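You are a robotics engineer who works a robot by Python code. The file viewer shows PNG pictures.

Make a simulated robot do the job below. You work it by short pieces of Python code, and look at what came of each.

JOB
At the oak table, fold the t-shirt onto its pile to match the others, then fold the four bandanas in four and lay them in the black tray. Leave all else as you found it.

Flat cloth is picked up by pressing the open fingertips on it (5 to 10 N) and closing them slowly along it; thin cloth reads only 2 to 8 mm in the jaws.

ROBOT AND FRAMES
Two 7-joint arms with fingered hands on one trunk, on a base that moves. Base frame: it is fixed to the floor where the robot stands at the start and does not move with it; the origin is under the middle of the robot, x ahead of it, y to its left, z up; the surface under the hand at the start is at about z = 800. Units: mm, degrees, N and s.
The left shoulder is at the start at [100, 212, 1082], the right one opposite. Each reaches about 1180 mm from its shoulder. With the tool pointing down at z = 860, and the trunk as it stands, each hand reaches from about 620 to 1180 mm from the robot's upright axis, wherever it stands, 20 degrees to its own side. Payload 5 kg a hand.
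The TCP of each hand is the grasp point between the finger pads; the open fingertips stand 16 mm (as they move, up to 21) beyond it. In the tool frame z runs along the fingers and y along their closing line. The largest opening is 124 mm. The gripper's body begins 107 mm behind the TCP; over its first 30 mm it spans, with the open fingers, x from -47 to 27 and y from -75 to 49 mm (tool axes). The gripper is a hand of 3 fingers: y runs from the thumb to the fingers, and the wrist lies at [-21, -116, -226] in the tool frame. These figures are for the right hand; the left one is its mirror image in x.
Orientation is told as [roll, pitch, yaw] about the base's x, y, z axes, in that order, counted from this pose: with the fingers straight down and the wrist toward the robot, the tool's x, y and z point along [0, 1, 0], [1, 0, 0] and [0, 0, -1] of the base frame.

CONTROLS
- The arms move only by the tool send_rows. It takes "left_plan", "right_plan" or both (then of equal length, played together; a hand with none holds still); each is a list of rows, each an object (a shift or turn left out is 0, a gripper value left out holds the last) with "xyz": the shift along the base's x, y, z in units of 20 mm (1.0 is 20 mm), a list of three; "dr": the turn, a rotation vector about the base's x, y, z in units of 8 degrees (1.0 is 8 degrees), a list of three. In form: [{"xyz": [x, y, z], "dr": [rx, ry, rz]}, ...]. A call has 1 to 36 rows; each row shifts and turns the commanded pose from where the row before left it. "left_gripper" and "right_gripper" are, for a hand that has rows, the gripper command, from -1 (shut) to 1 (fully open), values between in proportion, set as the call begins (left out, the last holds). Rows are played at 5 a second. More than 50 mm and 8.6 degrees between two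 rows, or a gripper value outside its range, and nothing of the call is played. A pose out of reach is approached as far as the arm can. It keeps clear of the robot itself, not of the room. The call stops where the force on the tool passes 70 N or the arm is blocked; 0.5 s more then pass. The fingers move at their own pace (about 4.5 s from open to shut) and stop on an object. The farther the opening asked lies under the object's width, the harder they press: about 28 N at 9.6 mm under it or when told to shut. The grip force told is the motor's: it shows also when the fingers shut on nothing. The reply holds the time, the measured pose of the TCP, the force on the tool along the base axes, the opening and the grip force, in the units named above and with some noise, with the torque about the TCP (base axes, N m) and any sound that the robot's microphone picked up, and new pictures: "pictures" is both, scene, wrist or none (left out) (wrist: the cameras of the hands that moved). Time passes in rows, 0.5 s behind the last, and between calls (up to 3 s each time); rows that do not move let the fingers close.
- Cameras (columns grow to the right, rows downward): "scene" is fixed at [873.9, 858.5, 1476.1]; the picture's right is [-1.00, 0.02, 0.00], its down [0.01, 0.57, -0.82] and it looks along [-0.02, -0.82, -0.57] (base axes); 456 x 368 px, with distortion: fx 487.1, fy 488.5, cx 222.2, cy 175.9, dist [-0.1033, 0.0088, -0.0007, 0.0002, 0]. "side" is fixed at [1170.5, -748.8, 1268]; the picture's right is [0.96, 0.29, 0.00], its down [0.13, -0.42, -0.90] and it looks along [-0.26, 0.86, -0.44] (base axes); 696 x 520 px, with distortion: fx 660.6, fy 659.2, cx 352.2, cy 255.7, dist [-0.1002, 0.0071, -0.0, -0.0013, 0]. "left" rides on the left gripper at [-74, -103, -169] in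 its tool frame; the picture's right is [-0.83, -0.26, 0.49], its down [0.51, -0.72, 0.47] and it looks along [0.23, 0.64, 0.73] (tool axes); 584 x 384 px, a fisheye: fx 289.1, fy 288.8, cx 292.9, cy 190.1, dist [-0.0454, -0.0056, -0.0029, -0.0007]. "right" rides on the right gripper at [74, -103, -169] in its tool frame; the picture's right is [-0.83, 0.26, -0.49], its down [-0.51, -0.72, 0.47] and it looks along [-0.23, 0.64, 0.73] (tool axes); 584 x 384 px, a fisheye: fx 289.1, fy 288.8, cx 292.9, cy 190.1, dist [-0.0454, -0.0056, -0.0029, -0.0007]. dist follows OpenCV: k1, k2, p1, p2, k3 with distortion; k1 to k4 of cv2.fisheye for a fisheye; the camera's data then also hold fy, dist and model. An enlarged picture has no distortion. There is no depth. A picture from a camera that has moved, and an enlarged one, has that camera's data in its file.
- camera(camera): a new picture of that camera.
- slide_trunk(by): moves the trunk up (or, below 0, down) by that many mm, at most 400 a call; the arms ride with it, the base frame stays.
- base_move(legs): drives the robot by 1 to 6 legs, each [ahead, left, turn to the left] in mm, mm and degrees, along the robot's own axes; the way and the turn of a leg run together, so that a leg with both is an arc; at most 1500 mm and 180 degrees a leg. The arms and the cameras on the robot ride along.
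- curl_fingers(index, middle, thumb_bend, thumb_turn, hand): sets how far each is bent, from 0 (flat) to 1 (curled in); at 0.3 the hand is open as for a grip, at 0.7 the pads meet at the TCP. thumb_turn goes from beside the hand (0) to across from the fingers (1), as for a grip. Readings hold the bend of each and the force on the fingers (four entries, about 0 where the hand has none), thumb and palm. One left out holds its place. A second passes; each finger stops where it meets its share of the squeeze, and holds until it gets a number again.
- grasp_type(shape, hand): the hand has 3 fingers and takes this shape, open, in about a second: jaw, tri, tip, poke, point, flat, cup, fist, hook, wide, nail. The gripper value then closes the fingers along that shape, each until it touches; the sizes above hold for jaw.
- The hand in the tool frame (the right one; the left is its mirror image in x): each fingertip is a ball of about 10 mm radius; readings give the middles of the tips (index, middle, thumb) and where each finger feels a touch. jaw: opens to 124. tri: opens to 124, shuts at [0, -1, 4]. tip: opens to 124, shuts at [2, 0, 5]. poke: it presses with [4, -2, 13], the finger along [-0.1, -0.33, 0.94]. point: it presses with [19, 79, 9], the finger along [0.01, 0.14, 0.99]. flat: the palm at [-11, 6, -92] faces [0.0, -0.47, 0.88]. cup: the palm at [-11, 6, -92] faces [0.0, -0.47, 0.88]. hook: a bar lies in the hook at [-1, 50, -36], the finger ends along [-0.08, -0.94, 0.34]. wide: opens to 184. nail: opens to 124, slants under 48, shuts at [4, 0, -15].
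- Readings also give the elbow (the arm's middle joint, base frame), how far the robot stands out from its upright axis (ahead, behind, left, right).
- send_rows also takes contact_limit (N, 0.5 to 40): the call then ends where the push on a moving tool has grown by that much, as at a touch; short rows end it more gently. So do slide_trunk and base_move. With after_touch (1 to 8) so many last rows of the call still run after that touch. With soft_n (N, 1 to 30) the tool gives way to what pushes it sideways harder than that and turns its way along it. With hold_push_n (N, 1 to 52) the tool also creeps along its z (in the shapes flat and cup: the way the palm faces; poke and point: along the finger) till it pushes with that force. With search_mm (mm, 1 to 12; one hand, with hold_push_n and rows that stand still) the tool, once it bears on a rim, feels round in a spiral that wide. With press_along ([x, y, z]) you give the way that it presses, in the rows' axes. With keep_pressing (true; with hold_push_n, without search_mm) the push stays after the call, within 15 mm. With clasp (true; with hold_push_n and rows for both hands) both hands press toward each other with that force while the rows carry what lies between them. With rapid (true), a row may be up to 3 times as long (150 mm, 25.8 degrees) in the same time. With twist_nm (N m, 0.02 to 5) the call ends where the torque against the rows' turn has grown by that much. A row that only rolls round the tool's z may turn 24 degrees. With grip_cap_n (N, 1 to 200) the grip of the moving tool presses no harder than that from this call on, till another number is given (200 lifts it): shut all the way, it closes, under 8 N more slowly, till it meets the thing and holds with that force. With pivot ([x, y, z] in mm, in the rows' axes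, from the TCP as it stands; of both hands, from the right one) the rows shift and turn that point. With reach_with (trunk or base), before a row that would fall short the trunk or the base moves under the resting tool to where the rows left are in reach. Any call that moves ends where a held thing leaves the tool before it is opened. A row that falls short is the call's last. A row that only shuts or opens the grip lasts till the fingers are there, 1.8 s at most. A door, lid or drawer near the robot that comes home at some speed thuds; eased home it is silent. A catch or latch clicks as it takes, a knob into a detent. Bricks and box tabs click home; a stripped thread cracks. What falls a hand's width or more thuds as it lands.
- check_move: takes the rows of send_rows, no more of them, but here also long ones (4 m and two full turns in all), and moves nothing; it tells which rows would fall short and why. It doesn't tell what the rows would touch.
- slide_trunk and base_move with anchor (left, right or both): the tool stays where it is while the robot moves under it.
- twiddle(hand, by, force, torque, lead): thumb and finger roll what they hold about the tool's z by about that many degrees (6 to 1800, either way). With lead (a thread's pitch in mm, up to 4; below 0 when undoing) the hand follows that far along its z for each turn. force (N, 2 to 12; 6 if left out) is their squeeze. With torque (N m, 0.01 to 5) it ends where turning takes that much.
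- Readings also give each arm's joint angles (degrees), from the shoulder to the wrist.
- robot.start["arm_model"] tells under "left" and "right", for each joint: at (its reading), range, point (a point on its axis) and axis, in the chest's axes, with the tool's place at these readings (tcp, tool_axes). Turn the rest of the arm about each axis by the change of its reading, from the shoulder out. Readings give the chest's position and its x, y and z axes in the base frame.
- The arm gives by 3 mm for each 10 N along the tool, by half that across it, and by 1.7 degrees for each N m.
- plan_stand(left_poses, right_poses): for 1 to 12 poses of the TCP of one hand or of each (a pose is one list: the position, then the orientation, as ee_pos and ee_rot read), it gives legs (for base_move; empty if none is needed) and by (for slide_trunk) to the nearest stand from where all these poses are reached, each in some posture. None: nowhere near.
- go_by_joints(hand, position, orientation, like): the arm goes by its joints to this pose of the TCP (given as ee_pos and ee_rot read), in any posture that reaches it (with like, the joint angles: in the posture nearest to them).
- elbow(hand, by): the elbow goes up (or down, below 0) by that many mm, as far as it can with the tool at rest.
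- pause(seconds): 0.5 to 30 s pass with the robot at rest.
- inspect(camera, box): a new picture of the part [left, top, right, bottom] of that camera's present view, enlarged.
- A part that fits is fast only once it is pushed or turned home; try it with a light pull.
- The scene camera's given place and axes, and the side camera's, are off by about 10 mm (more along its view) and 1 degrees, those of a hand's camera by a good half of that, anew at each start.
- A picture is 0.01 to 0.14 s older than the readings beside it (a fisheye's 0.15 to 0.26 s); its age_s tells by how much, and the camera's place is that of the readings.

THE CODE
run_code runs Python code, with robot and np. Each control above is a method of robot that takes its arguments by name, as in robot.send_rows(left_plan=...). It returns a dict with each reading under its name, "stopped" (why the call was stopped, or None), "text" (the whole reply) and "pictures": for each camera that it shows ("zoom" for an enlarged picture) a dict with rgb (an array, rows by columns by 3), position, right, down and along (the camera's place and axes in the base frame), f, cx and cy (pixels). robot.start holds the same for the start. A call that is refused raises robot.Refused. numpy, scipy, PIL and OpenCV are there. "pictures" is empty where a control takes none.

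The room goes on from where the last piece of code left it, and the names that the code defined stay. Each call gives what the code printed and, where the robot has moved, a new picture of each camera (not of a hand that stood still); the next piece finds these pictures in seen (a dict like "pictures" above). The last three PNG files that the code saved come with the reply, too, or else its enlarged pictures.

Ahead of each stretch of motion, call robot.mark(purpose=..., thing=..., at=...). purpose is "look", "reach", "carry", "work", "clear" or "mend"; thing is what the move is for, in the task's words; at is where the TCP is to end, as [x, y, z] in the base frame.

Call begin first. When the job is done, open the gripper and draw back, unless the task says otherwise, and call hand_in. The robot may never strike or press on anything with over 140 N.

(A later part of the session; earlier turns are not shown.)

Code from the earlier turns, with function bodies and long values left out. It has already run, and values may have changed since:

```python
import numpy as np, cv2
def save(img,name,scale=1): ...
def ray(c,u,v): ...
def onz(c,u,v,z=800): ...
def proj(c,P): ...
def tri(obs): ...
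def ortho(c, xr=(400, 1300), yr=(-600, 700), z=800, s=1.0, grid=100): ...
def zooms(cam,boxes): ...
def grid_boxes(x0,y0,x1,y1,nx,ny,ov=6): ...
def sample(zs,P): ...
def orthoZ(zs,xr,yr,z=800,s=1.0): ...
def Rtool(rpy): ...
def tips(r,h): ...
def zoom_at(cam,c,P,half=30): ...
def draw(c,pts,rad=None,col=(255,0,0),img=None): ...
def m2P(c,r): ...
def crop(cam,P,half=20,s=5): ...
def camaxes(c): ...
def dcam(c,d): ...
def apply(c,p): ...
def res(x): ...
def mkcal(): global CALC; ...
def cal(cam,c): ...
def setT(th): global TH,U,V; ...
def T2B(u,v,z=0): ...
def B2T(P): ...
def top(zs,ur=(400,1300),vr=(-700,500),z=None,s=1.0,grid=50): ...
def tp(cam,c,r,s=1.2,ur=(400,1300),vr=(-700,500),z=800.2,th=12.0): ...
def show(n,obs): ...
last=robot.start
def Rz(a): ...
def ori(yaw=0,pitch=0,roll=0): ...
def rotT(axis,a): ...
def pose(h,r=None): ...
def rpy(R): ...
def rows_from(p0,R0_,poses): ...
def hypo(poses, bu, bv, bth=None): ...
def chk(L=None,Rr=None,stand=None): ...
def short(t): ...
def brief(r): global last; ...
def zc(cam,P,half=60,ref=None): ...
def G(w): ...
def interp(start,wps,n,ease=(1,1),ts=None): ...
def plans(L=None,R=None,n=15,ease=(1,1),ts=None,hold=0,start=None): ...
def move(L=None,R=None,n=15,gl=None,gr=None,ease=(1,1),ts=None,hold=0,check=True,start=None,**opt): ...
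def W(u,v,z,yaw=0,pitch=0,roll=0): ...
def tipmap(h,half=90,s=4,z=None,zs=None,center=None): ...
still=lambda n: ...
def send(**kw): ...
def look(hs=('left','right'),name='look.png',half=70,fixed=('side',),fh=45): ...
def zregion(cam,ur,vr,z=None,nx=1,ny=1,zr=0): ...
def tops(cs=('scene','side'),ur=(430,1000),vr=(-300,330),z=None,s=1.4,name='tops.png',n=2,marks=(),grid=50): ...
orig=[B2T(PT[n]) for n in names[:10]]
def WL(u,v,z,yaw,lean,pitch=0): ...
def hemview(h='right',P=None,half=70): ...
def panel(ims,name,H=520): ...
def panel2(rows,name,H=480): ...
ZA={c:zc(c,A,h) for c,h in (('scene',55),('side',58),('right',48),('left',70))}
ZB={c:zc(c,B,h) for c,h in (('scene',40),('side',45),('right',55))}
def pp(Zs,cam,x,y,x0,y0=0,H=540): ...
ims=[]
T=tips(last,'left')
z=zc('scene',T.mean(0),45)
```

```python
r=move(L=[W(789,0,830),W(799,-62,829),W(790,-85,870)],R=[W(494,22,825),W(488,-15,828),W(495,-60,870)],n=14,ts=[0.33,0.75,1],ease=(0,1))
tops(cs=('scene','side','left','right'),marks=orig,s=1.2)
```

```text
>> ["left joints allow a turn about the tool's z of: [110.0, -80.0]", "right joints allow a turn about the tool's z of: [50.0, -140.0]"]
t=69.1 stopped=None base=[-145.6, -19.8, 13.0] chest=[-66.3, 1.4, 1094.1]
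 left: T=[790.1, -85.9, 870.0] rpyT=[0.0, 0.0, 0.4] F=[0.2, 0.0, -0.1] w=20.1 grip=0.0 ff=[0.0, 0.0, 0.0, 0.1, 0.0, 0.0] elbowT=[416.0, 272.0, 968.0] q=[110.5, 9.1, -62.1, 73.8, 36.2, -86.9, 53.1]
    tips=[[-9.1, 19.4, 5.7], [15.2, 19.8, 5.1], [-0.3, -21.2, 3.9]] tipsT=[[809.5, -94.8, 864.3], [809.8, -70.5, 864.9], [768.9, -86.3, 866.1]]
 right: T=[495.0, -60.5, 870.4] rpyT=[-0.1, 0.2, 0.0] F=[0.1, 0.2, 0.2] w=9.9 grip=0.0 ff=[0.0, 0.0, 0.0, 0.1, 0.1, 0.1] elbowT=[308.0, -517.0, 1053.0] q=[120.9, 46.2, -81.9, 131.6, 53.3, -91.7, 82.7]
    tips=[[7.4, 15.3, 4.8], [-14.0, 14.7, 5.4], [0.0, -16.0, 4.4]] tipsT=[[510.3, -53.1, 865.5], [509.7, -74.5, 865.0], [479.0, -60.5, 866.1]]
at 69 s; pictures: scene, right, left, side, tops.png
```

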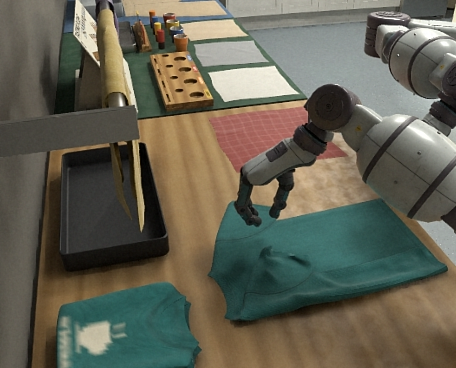

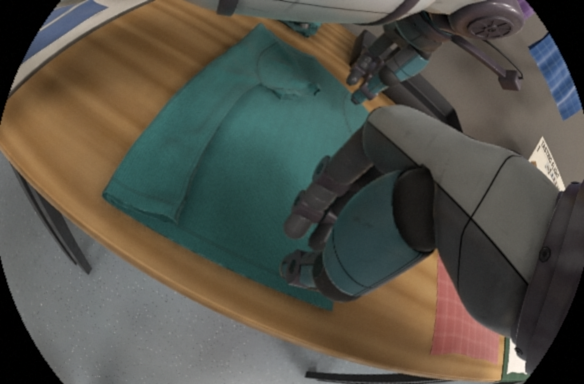

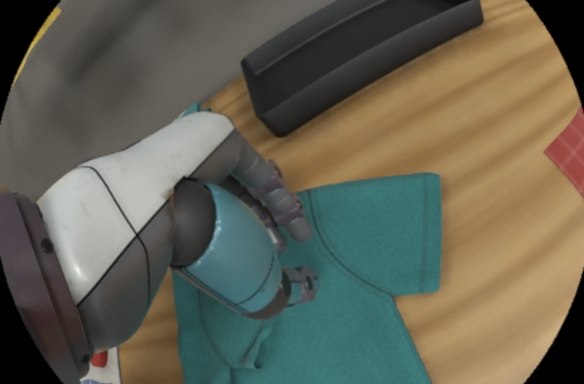

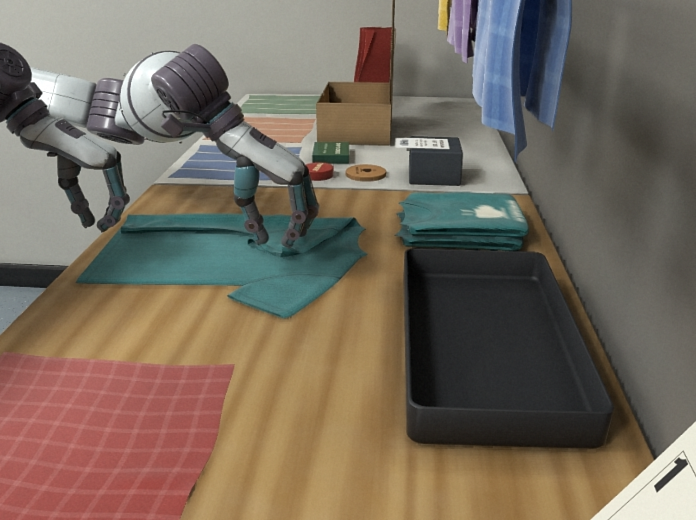

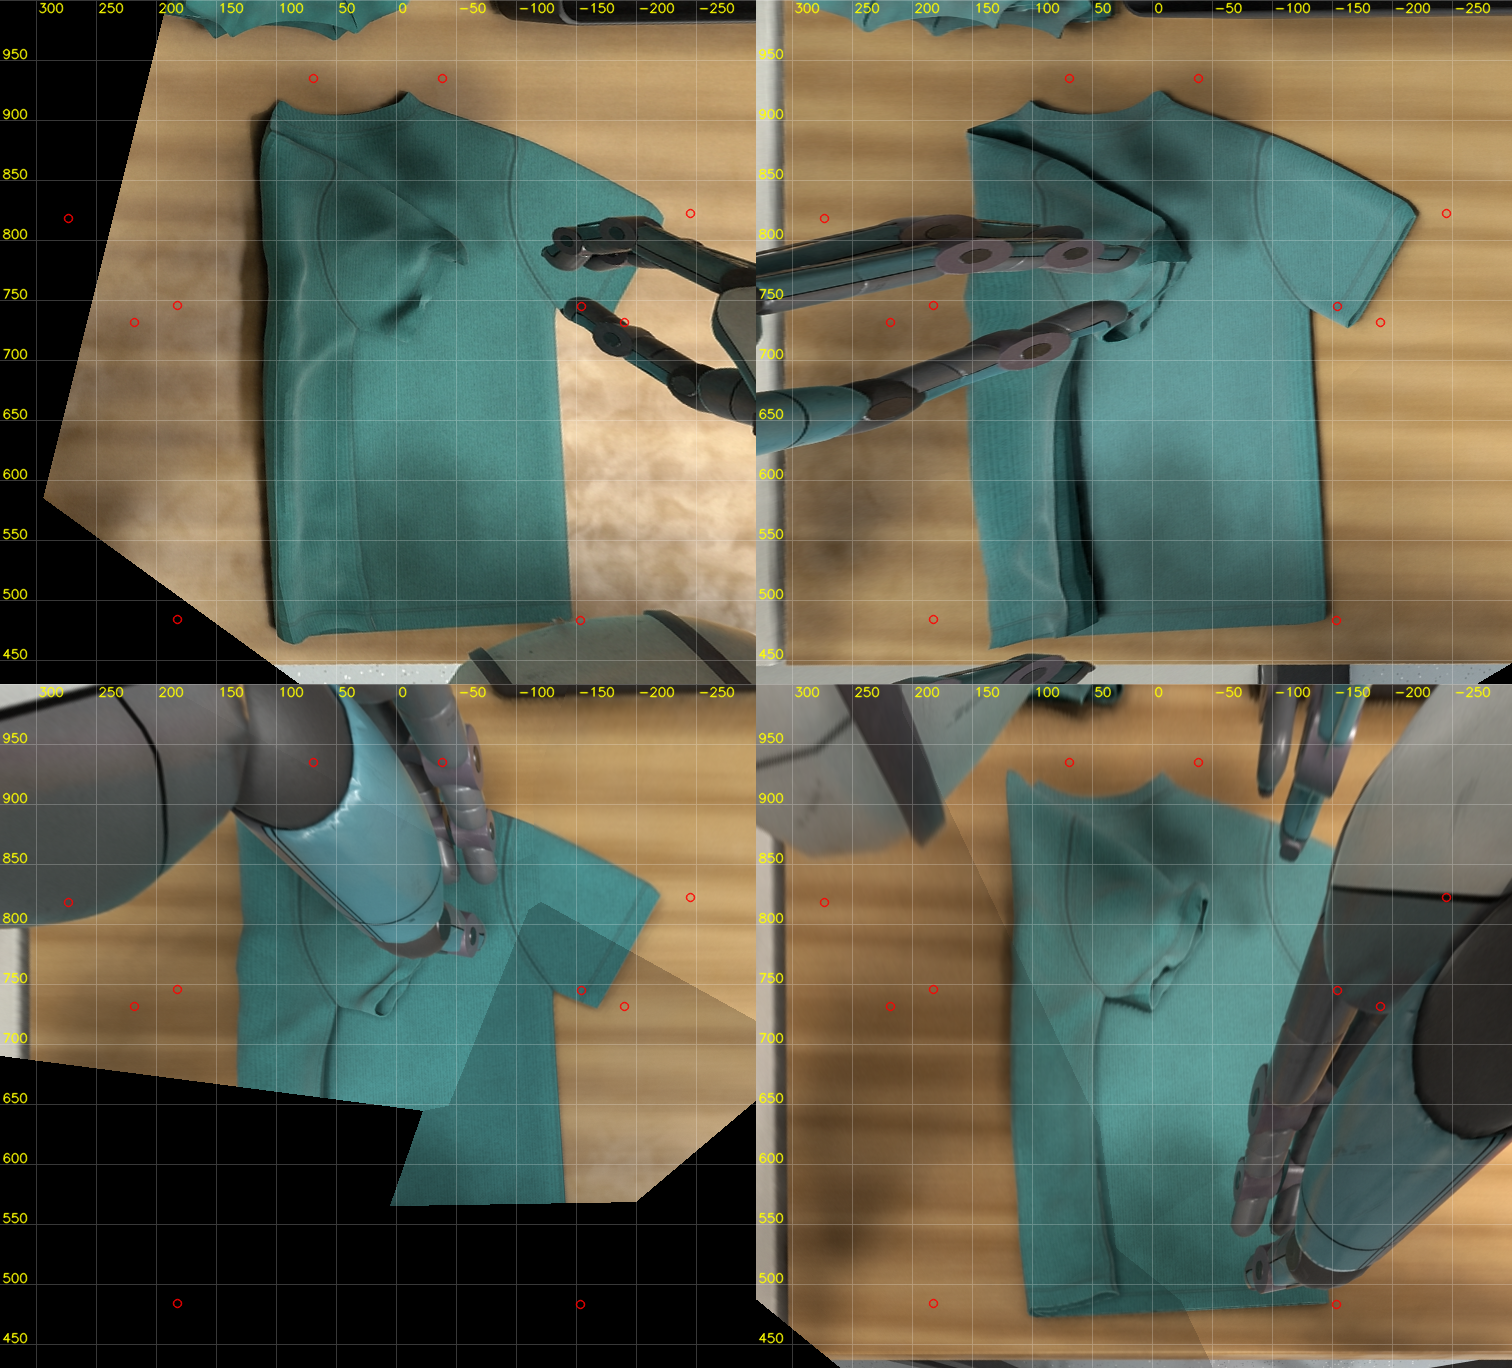

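```python
robot.mark(purpose='reach',thing='t-shirt',at=[float(a) for a in T2B(793,-172,822)])
r=move(L=[W(792,-150,862,-55),W(793,-172,833,-75)],R=[W(501,-100,858,68),W(503,-110,826,90)],n=17,gl=32,gr=32,ts=[0.68,1])
if r: save(np.hstack([tipmap('left'),tipmap('right')]),'tm.png')
```

```text
>> ["left joints allow a turn about the tool's z of: [20.0, -110.0]", "right joints allow a turn about the tool's z of: [160.0, -100.0]"]
t=72.8 stopped=None base=[-145.6, -19.7, 13.0] chest=[-66.2, 1.6, 1094.3]
 left: T=[793.6, -171.6, 833.0] rpyT=[-0.1, -0.4, -75.0] F=[0.0, -0.1, 0.5] w=32.2 grip=0.1 ff=[0.1, 0.0, 0.0, 0.0, 0.0, 0.0] elbowT=[419.0, 188.0, 983.0] q=[111.9, -1.3, -54.9, 44.6, 76.9, -72.8, -38.7]
    tips=[[-8.9, 24.8, 5.0], [15.5, 25.9, 4.4], [-0.3, -26.3, 3.5]] tipsT=[[791.4, -197.9, 828.2], [815.3, -192.6, 828.8], [786.5, -146.3, 829.3]]
 right: T=[503.1, -110.3, 825.4] rpyT=[0.0, 0.0, 89.9] F=[-0.1, 0.1, 0.2] w=31.3 grip=0.0 ff=[0.0, 0.1, 0.0, 0.0, 0.0, 0.0] elbowT=[246.0, -570.0, 1028.0] q=[114.7, 55.6, -79.3, 112.1, 106.5, -63.3, -38.9]
    tips=[[8.0, 26.1, 5.1], [-14.4, 25.2, 5.0], [0.5, -27.6, 3.3]] tipsT=[[495.1, -84.2, 820.3], [517.5, -85.1, 820.4], [502.5, -137.9, 822.1]]
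at 73 s; pictures: scene, right, left, side, tm.png
```

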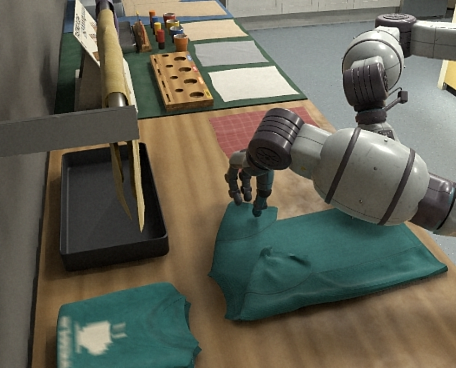

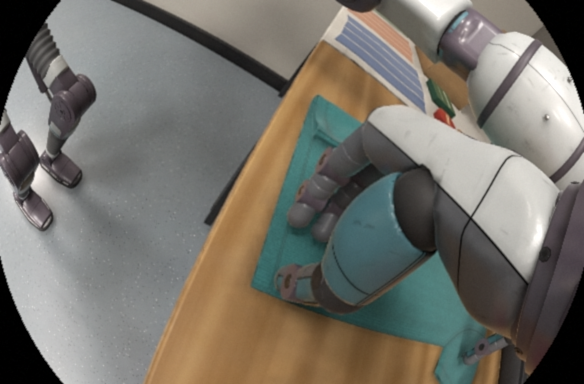

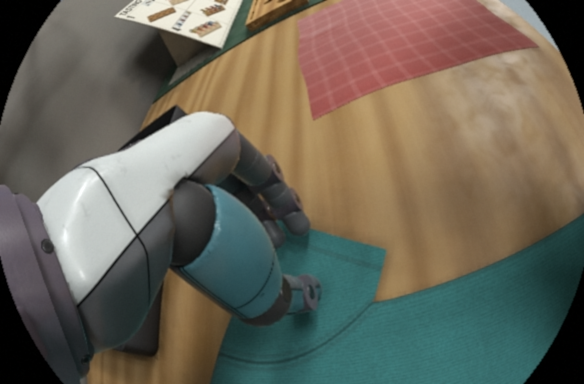

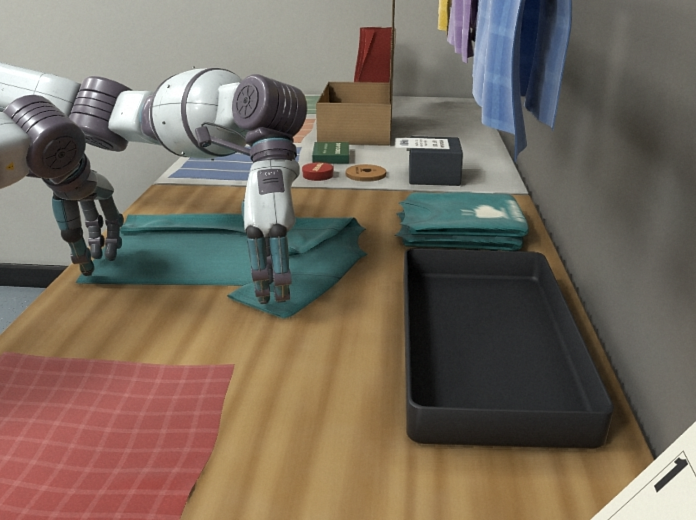

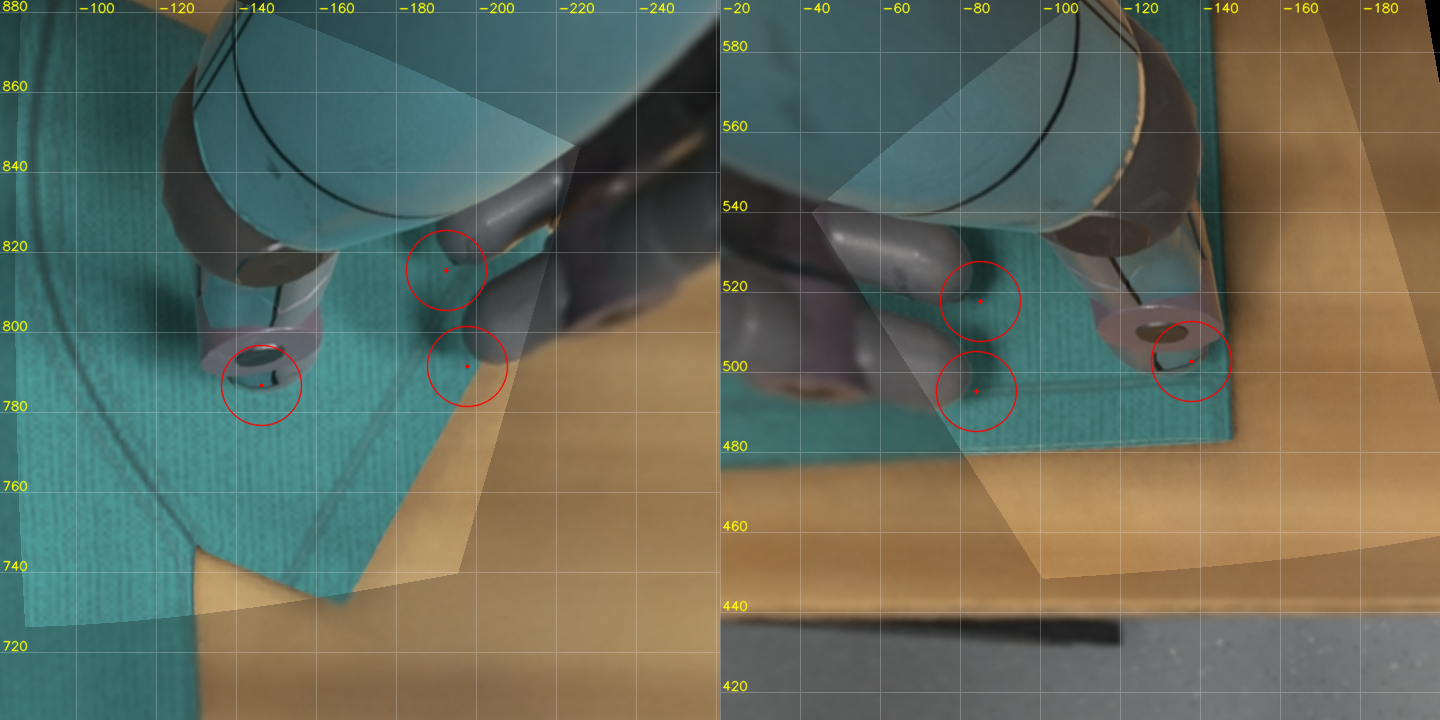

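```python
def shift_rows(d,n,pad=0,pre=0):
    d=T2B(*d); return still(pre)+[{'xyz':[float(a) for a in d/20/n],'dr':[0,0,0]} for _ in range(n)]+still(pad)
r=send(left_plan=shift_rows((4,4,-6),2,4),right_plan=shift_rows((0,0,-6),2,4),hold_push_n=7)
r=send(left_plan=shift_rows((-4,14,0),6,4),right_plan=shift_rows((0,22,0),6,4),left_gripper=-1,right_gripper=-1,hold_push_n=7)
look(half=80,fh=50)
```

```text
t=74.2 stopped=None base=[-145.6, -19.8, 13.0] chest=[-67.2, 1.6, 1094.6]
 left: T=[796.7, -168.0, 822.4] rpyT=[0.0, -0.4, -75.0] F=[0.2, -0.8, 6.6] w=33.2 grip=0.0 ff=[0.0, 0.0, 0.1, 0.1, 0.0, 0.0] elbowT=[418.0, 186.0, 979.0] q=[111.3, -1.4, -54.7, 43.5, 76.7, -72.2, -40.0]
    tips=[[-9.1, 27.0, 4.8], [15.5, 25.9, 4.4], [-0.3, -26.3, 3.5]] tipsT=[[794.9, -196.5, 817.8], [818.4, -189.0, 818.2], [789.6, -142.7, 818.7]]
 right: T=[503.2, -109.5, 814.1] rpyT=[-0.2, -0.2, 89.8] F=[0.8, -0.3, 7.0] w=31.6 grip=0.1 ff=[0.0, 0.0, 0.0, 0.1, 0.0, 0.0] elbowT=[246.0, -570.0, 1022.0] q=[113.5, 55.5, -79.4, 111.9, 105.7, -62.4, -39.3]
    tips=[[7.7, 24.9, 5.0], [-14.4, 25.2, 5.0], [0.5, -27.6, 3.3]] tipsT=[[495.6, -84.5, 809.2], [517.7, -84.3, 809.2], [502.6, -137.1, 810.7]]
t=76.8 stopped=None base=[-145.6, -19.7, 13.0] chest=[-67.4, 1.5, 1094.5]
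 left: T=[792.3, -153.7, 822.7] rpyT=[0.0, -0.6, -74.9] F=[0.9, 1.0, 6.8] w=0.0 grip=27.6 ff=[0.0, 0.0, 0.1, 0.0, 0.0, 0.0] elbowT=[418.0, 204.0, 971.0] q=[110.3, 0.7, -54.4, 46.9, 76.6, -72.8, -39.0]
    tips=[[-10.7, 5.7, 6.5], [17.1, 1.5, 4.0], [-0.8, -9.1, 2.8]] tipsT=[[783.5, -162.0, 816.3], [809.2, -150.7, 818.7], [789.2, -145.1, 819.8]]
 right: T=[502.5, -87.1, 814.2] rpyT=[0.0, -0.1, 89.9] F=[-0.2, -1.4, 7.4] w=0.0 grip=28.4 ff=[0.0, 0.1, 0.1, 0.0, 0.0, 0.0] elbowT=[260.0, -558.0, 1019.0] q=[113.5, 53.2, -79.3, 111.9, 104.4, -62.2, -36.9]
    tips=[[6.9, 5.8, 5.1], [-14.5, 2.6, 2.5], [-2.5, -4.0, 2.7]] tipsT=[[495.7, -81.3, 809.1], [517.0, -84.5, 811.7], [505.0, -91.1, 811.5]]
at 77 s; pictures: scene, right, left, side, look.png
```

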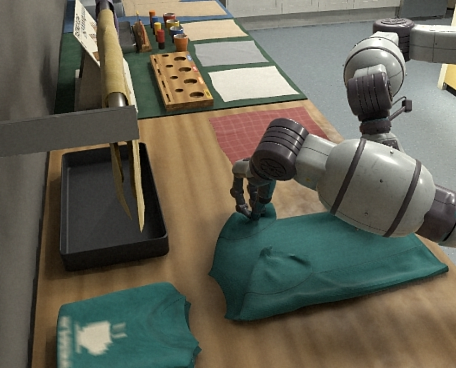

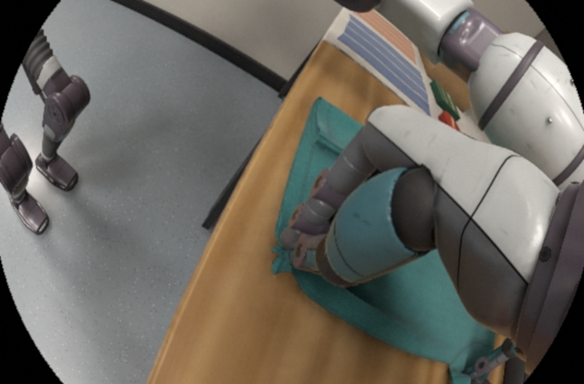

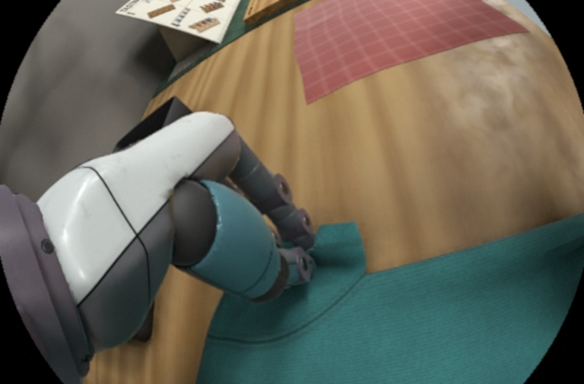

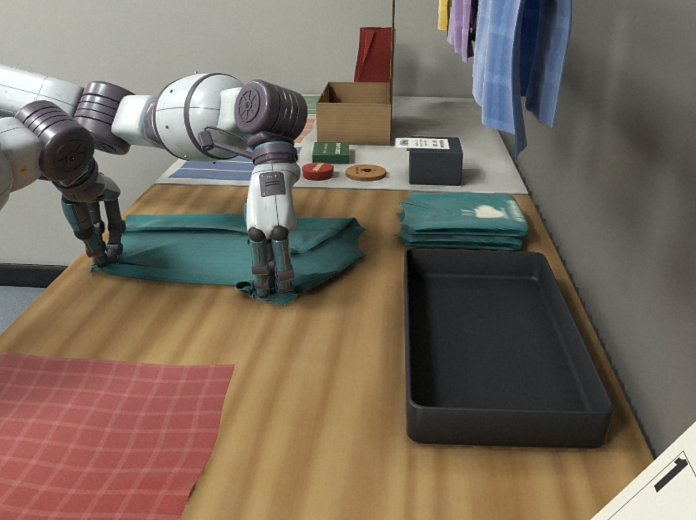

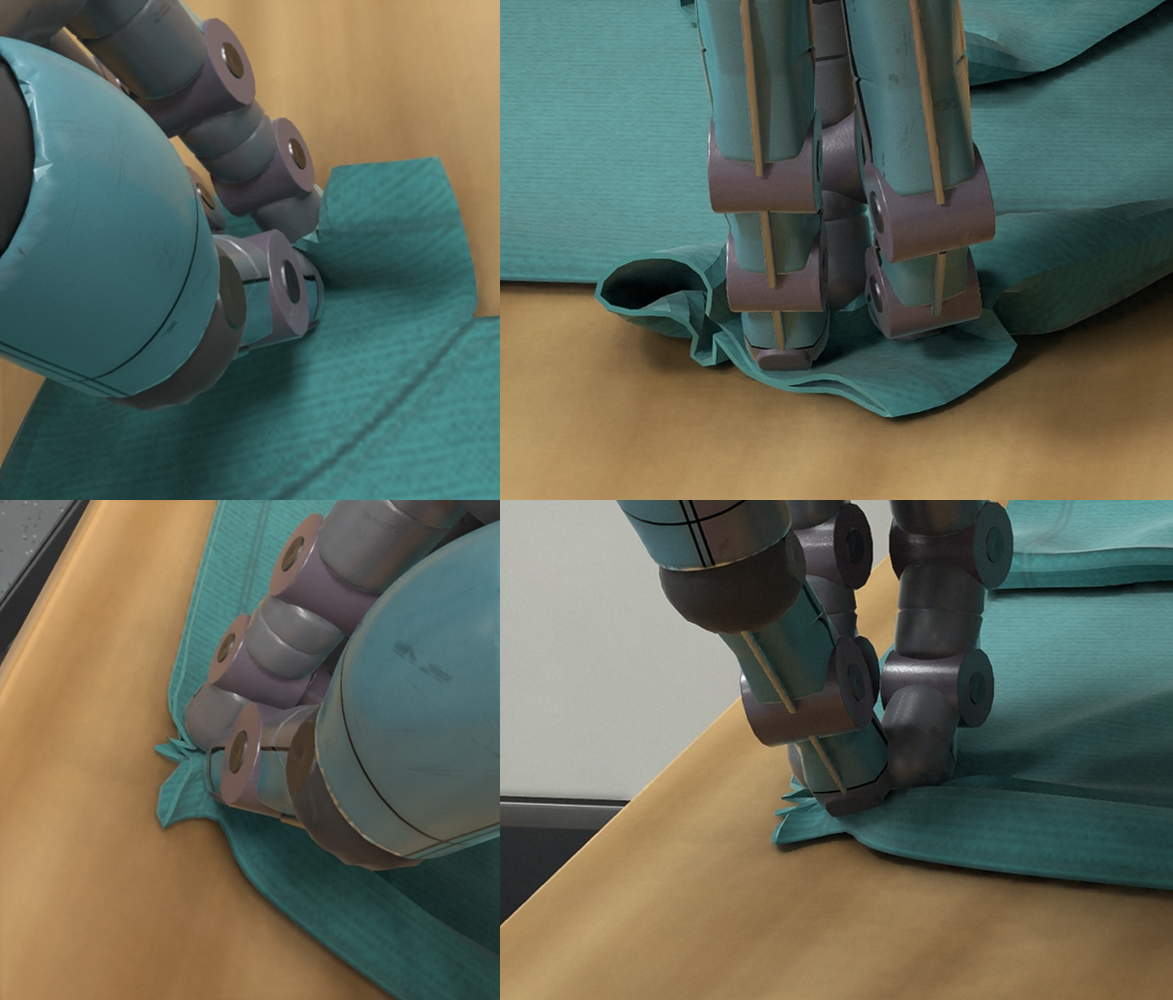

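```python
robot.mark(purpose='work',thing='t-shirt',at=[float(a) for a in T2B(790,25,850)])
r=move(L=[W(792,-135,858,-78),W(790,-75,886,-84)],R=[W(502,-85,826,90),W(502,-76,835,90)],n=9,ts=[0.45,1],ease=(1,0))
tops(cs=('scene','side'),marks=orig,s=1.2)
look(half=90,fh=70)
```

```text
>> ["left joints allow a turn about the tool's z of: [20.0, -170.0]", "right joints allow a turn about the tool's z of: [180.0, -160.0]"]
t=79.1 stopped=None base=[-145.6, -19.7, 13.0] chest=[-66.3, 1.6, 1094.1]
 left: T=[790.5, -75.1, 881.5] rpyT=[-0.3, 0.4, -84.3] F=[-0.2, 0.1, -0.1] w=0.0 grip=28.0 ff=[0.1, 0.0, 0.1, 0.0, 0.1, 0.0] elbowT=[424.0, 244.0, 997.0] q=[113.4, 5.2, -50.4, 47.7, 81.6, -83.8, -49.2]
    tips=[[-10.7, 5.7, 6.5], [16.6, 0.0, 3.9], [-0.3, -8.0, 3.8]] tipsT=[[780.4, -81.8, 875.0], [807.0, -73.4, 877.5], [789.4, -67.1, 877.8]]
 right: T=[502.8, -76.3, 831.1] rpyT=[0.3, -0.1, 89.9] F=[0.2, -0.1, 0.2] w=0.0 grip=7.5 ff=[0.0, 0.0, 0.1, 0.0, 0.0, 0.1] elbowT=[268.0, -551.0, 1024.0] q=[114.5, 52.1, -78.4, 112.1, 104.6, -63.4, -34.9]
    tips=[[8.3, 5.4, 4.3], [-16.0, 4.1, 4.2], [-2.1, -5.6, 3.0]] tipsT=[[494.4, -70.8, 826.9], [518.7, -72.2, 826.8], [504.8, -81.9, 828.1]]
at 80 s; pictures: scene, right, left, side, tops.png, look.png
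```

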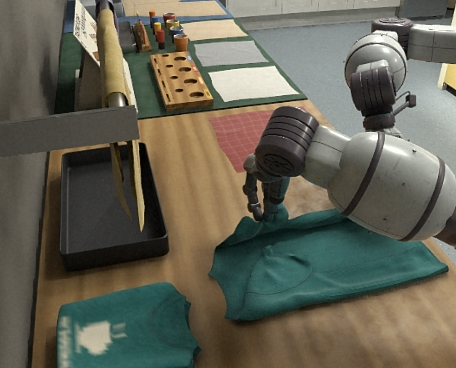

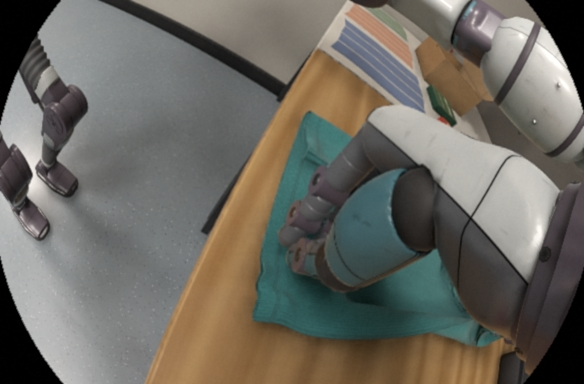

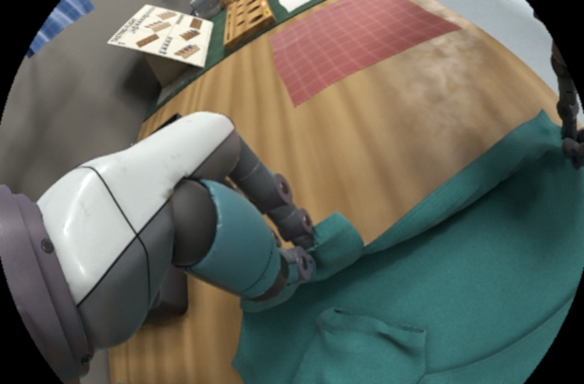

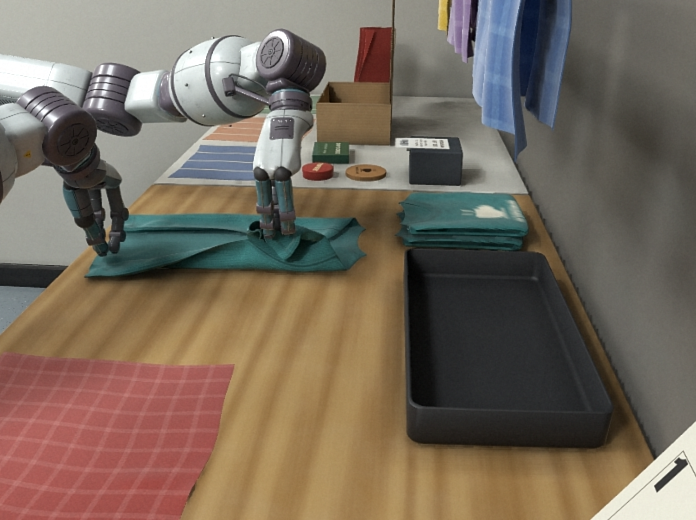

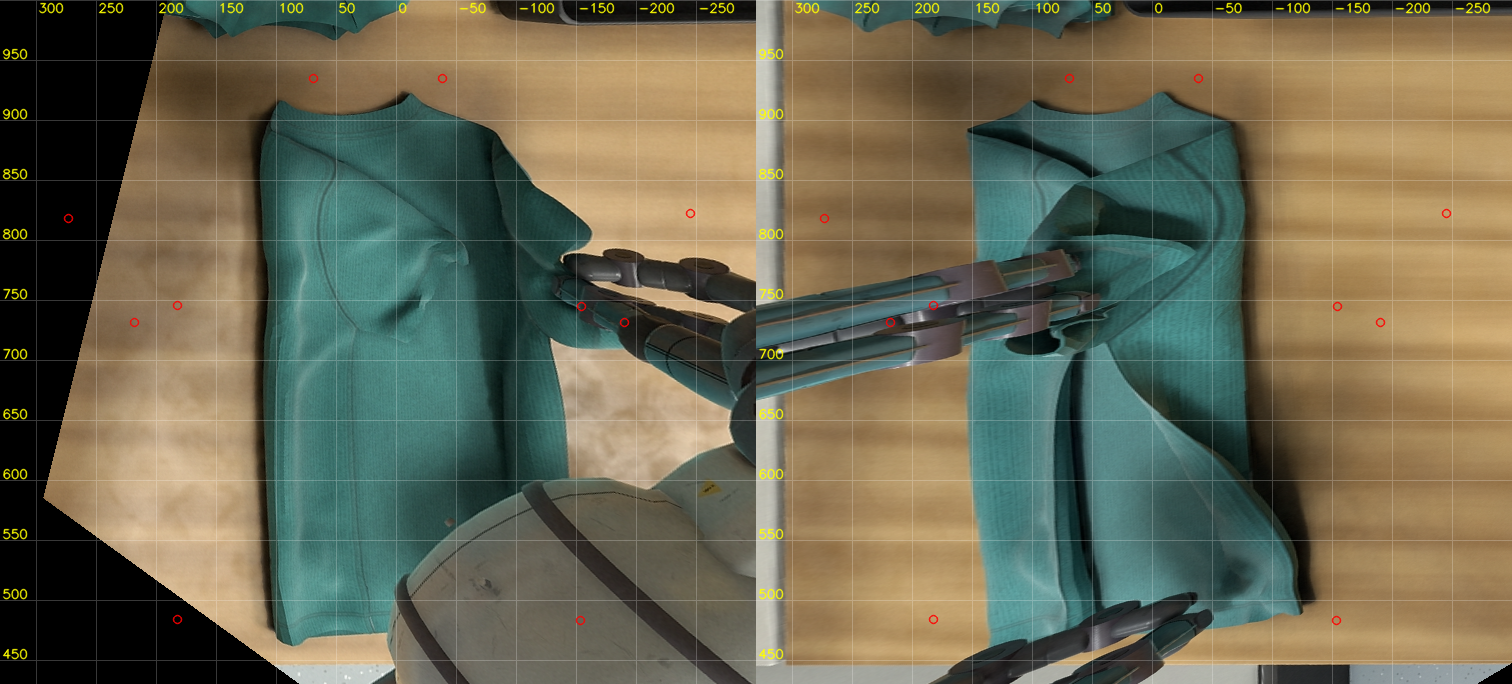

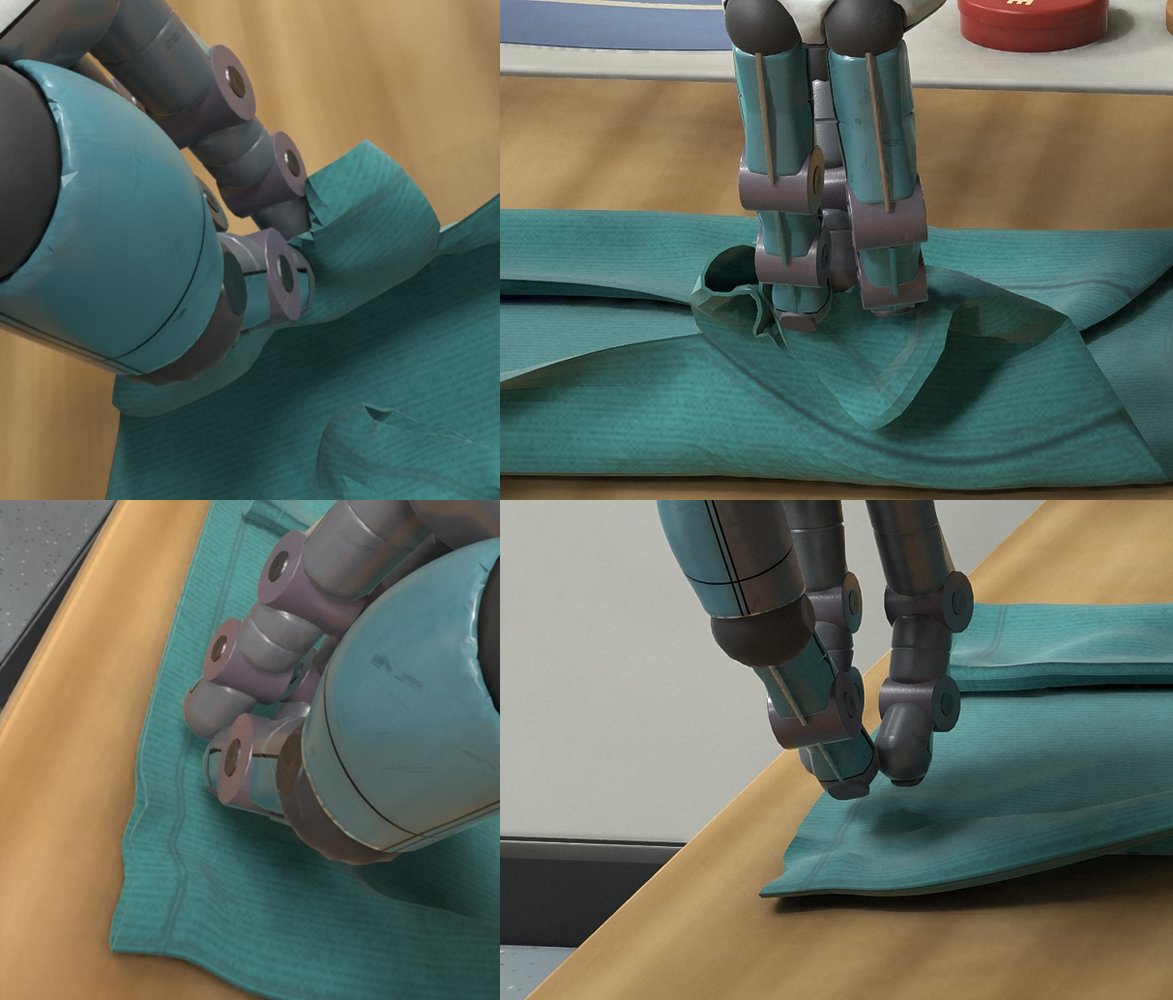

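```python
robot.mark(purpose='work',thing='t-shirt',at=[float(a) for a in T2B(785,18,858)])
r=move(L=[W(788,-30,882,-88),W(785,18,860,-92)],R=[W(515,-112,862,88),W(545,-165,850,85)],n=10,ts=[0.5,1],ease=(0,1),gr=8)
tops(cs=('scene','side','left','right'),marks=orig,s=1.2)
ZB={c:zc(c,T2B(560,-80,815),h) for c,h in (('scene',60),('side',85),('right',110),('left',80))}
panel2([[ZB['scene']['rgb'],ZB['side']['rgb']],[ZB['right']['rgb'],ZB['left']['rgb']]],'p.png',540)
```

```text
>> ["left joints allow a turn about the tool's z of: [30.0, -200.0]", "right joints allow a turn about the tool's z of: [190.0, -150.0]"]
t=82.3 stopped=None base=[-145.6, -19.8, 13.0] chest=[-66.2, 1.5, 1094.1]
 left: T=[785.3, 17.2, 859.8] rpyT=[0.1, -0.1, -91.7] F=[0.1, 0.3, 0.0] w=0.0 grip=27.6 ff=[0.1, 0.0, 0.1, 0.0, 0.0, 0.1] elbowT=[414.0, 303.0, 979.0] q=[110.9, 12.3, -49.2, 50.5, 86.1, -88.8, -60.0]
    tips=[[-10.7, 5.7, 6.5], [17.6, 0.0, 3.7], [-0.3, -8.0, 3.8]] tipsT=[[774.4, 11.8, 853.3], [802.9, 16.7, 856.1], [785.2, 25.2, 856.0]]
 right: T=[545.1, -165.7, 849.7] rpyT=[0.1, 0.0, 85.5] F=[0.0, -0.2, 0.3] w=7.4 grip=0.1 ff=[0.1, 0.0, 0.0, 0.0, 0.0, 0.0] elbowT=[233.0, -582.0, 1034.0] q=[114.8, 57.7, -76.0, 105.9, 109.2, -67.0, -42.1]
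    tips=[[8.7, 13.7, 5.0], [-15.0, 14.0, 5.2], [0.1, -15.2, 4.4]] tipsT=[[537.5, -151.3, 844.7], [561.1, -152.9, 844.5], [543.8, -180.8, 845.3]]
at 83 s; pictures: scene, right, left, side, tops.png, p.png
```

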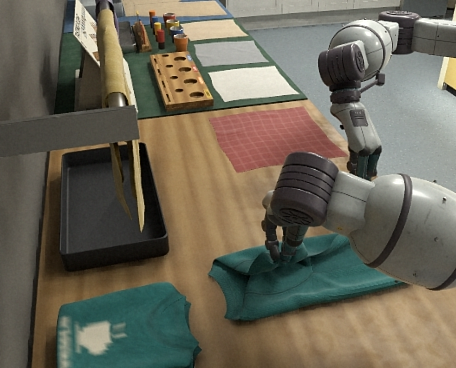

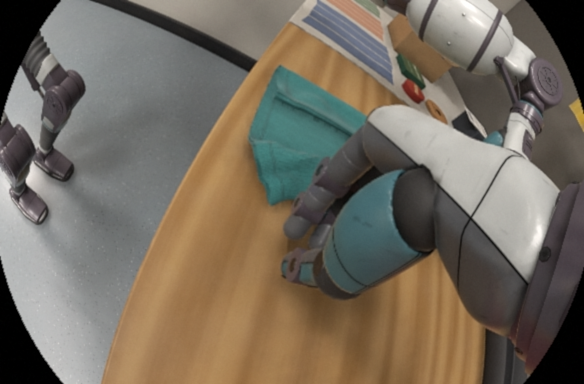

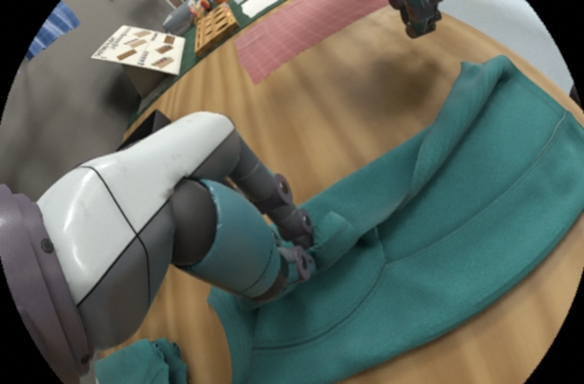

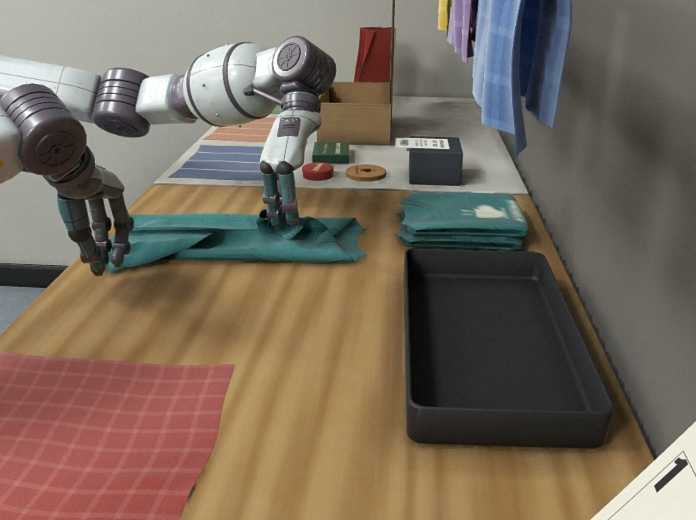

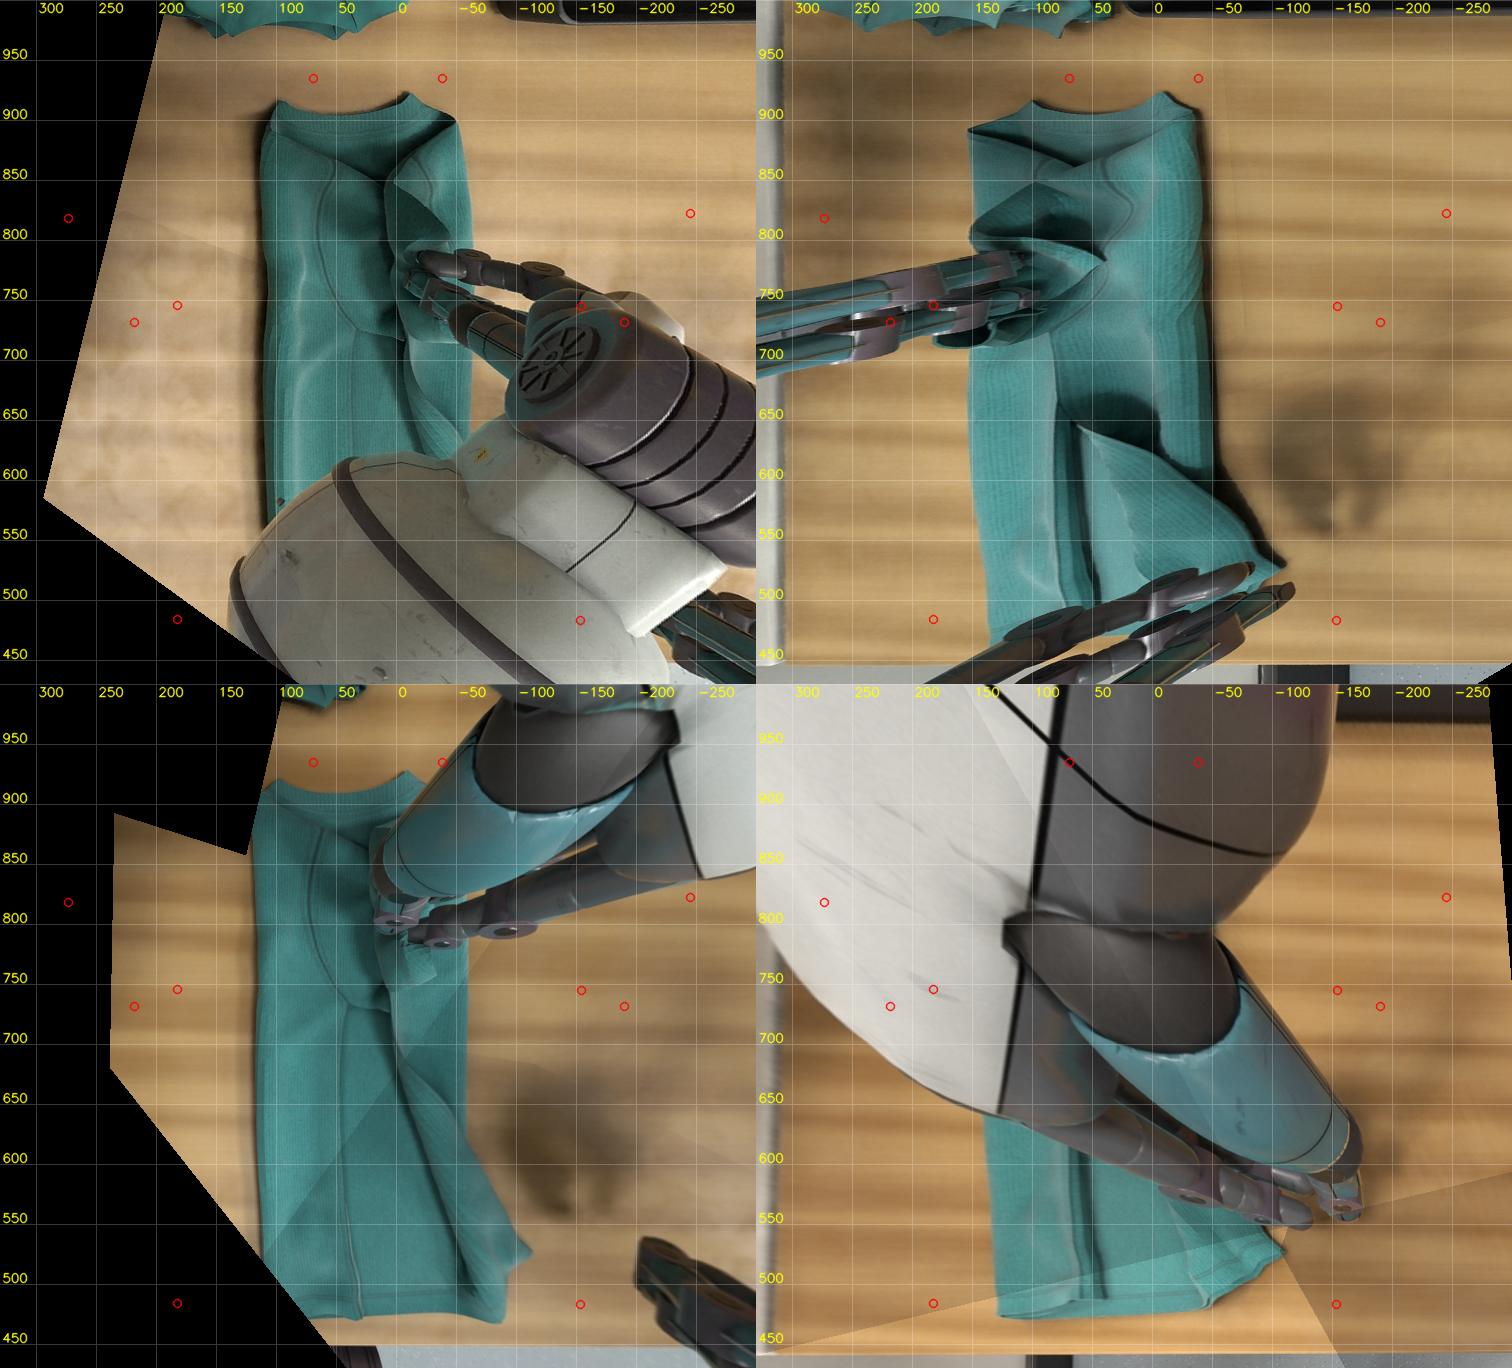

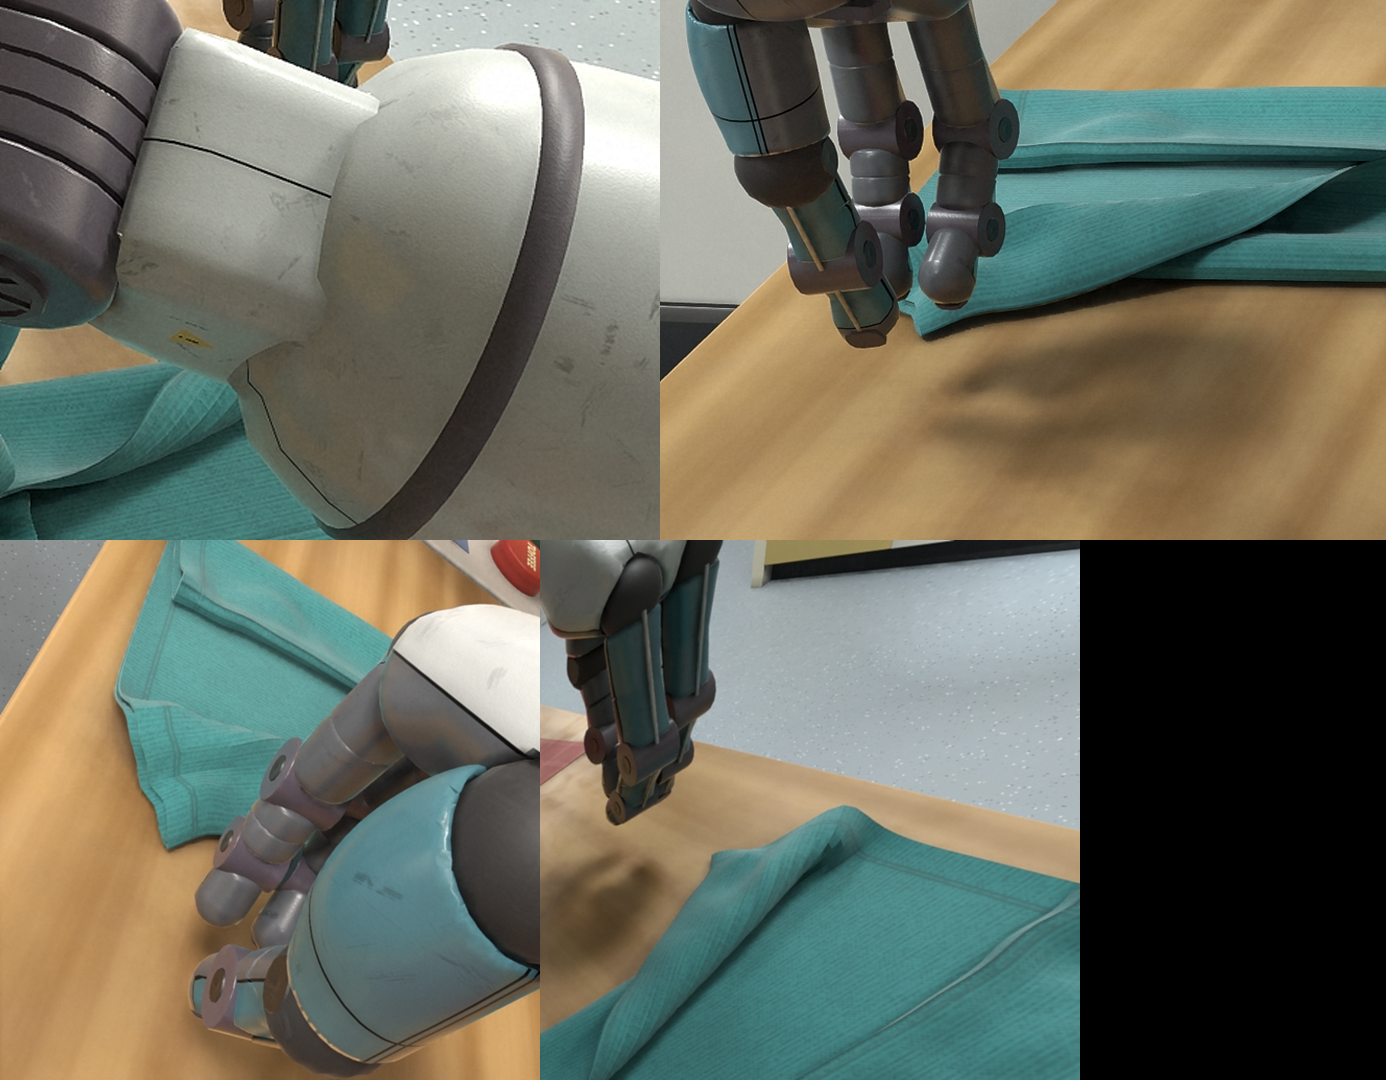

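```python
robot.mark(purpose='mend',thing='t-shirt',at=[float(a) for a in T2B(497,2,828)])
r=move(R=[W(580,-118,826,88),W(562,-70,829,92),W(527,-25,829,98),W(497,2,828,102)],n=18)
tops(cs=('scene','side','left','right'),marks=orig,s=1.2)
ZB={c:zc(c,T2B(540,-20,815),h) for c,h in (('side',85),('right',110),('left',80))}
panel([ZB['side']['rgb'],ZB['right']['rgb'],ZB['left']['rgb']],'p.png',540)
```

```text
>> ["right joints allow a turn about the tool's z of: [180.0, -150.0]"]
t=86.9 stopped=None base=[-145.6, -19.8, 13.0] chest=[-66.3, 1.6, 1094.1]
 left: T=[784.8, 17.7, 859.7] rpyT=[0.1, 0.0, -91.7] F=[-0.3, 0.0, -0.1] w=0.0 grip=27.9 ff=[0.0, 0.0, 0.1, 0.1, 0.1, 0.1] elbowT=[414.0, 303.0, 978.0] q=[110.8, 12.4, -49.2, 50.8, 86.1, -88.9, -59.8]
    tips=[[-10.7, 5.7, 6.5], [17.6, 0.0, 3.7], [-0.3, -8.0, 3.8]] tipsT=[[773.9, 12.4, 853.2], [802.4, 17.2, 856.0], [784.7, 25.8, 855.9]]
 right: T=[496.8, 2.6, 828.1] rpyT=[-0.1, 0.1, 101.7] F=[-0.1, -0.3, 0.2] w=7.4 grip=0.1 ff=[0.0, 0.0, 0.0, 0.0, 0.0, 0.0] elbowT=[324.0, -491.0, 1016.0] q=[115.2, 42.2, -79.4, 108.5, 106.0, -66.1, -40.4]
    tips=[[8.7, 13.7, 5.0], [-15.0, 14.0, 5.2], [0.1, -15.2, 4.4]] tipsT=[[485.5, 14.2, 823.1], [508.7, 19.3, 822.9], [499.8, -12.4, 823.7]]
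at 87 s; pictures: scene, right, side, tops.png, p.png
```

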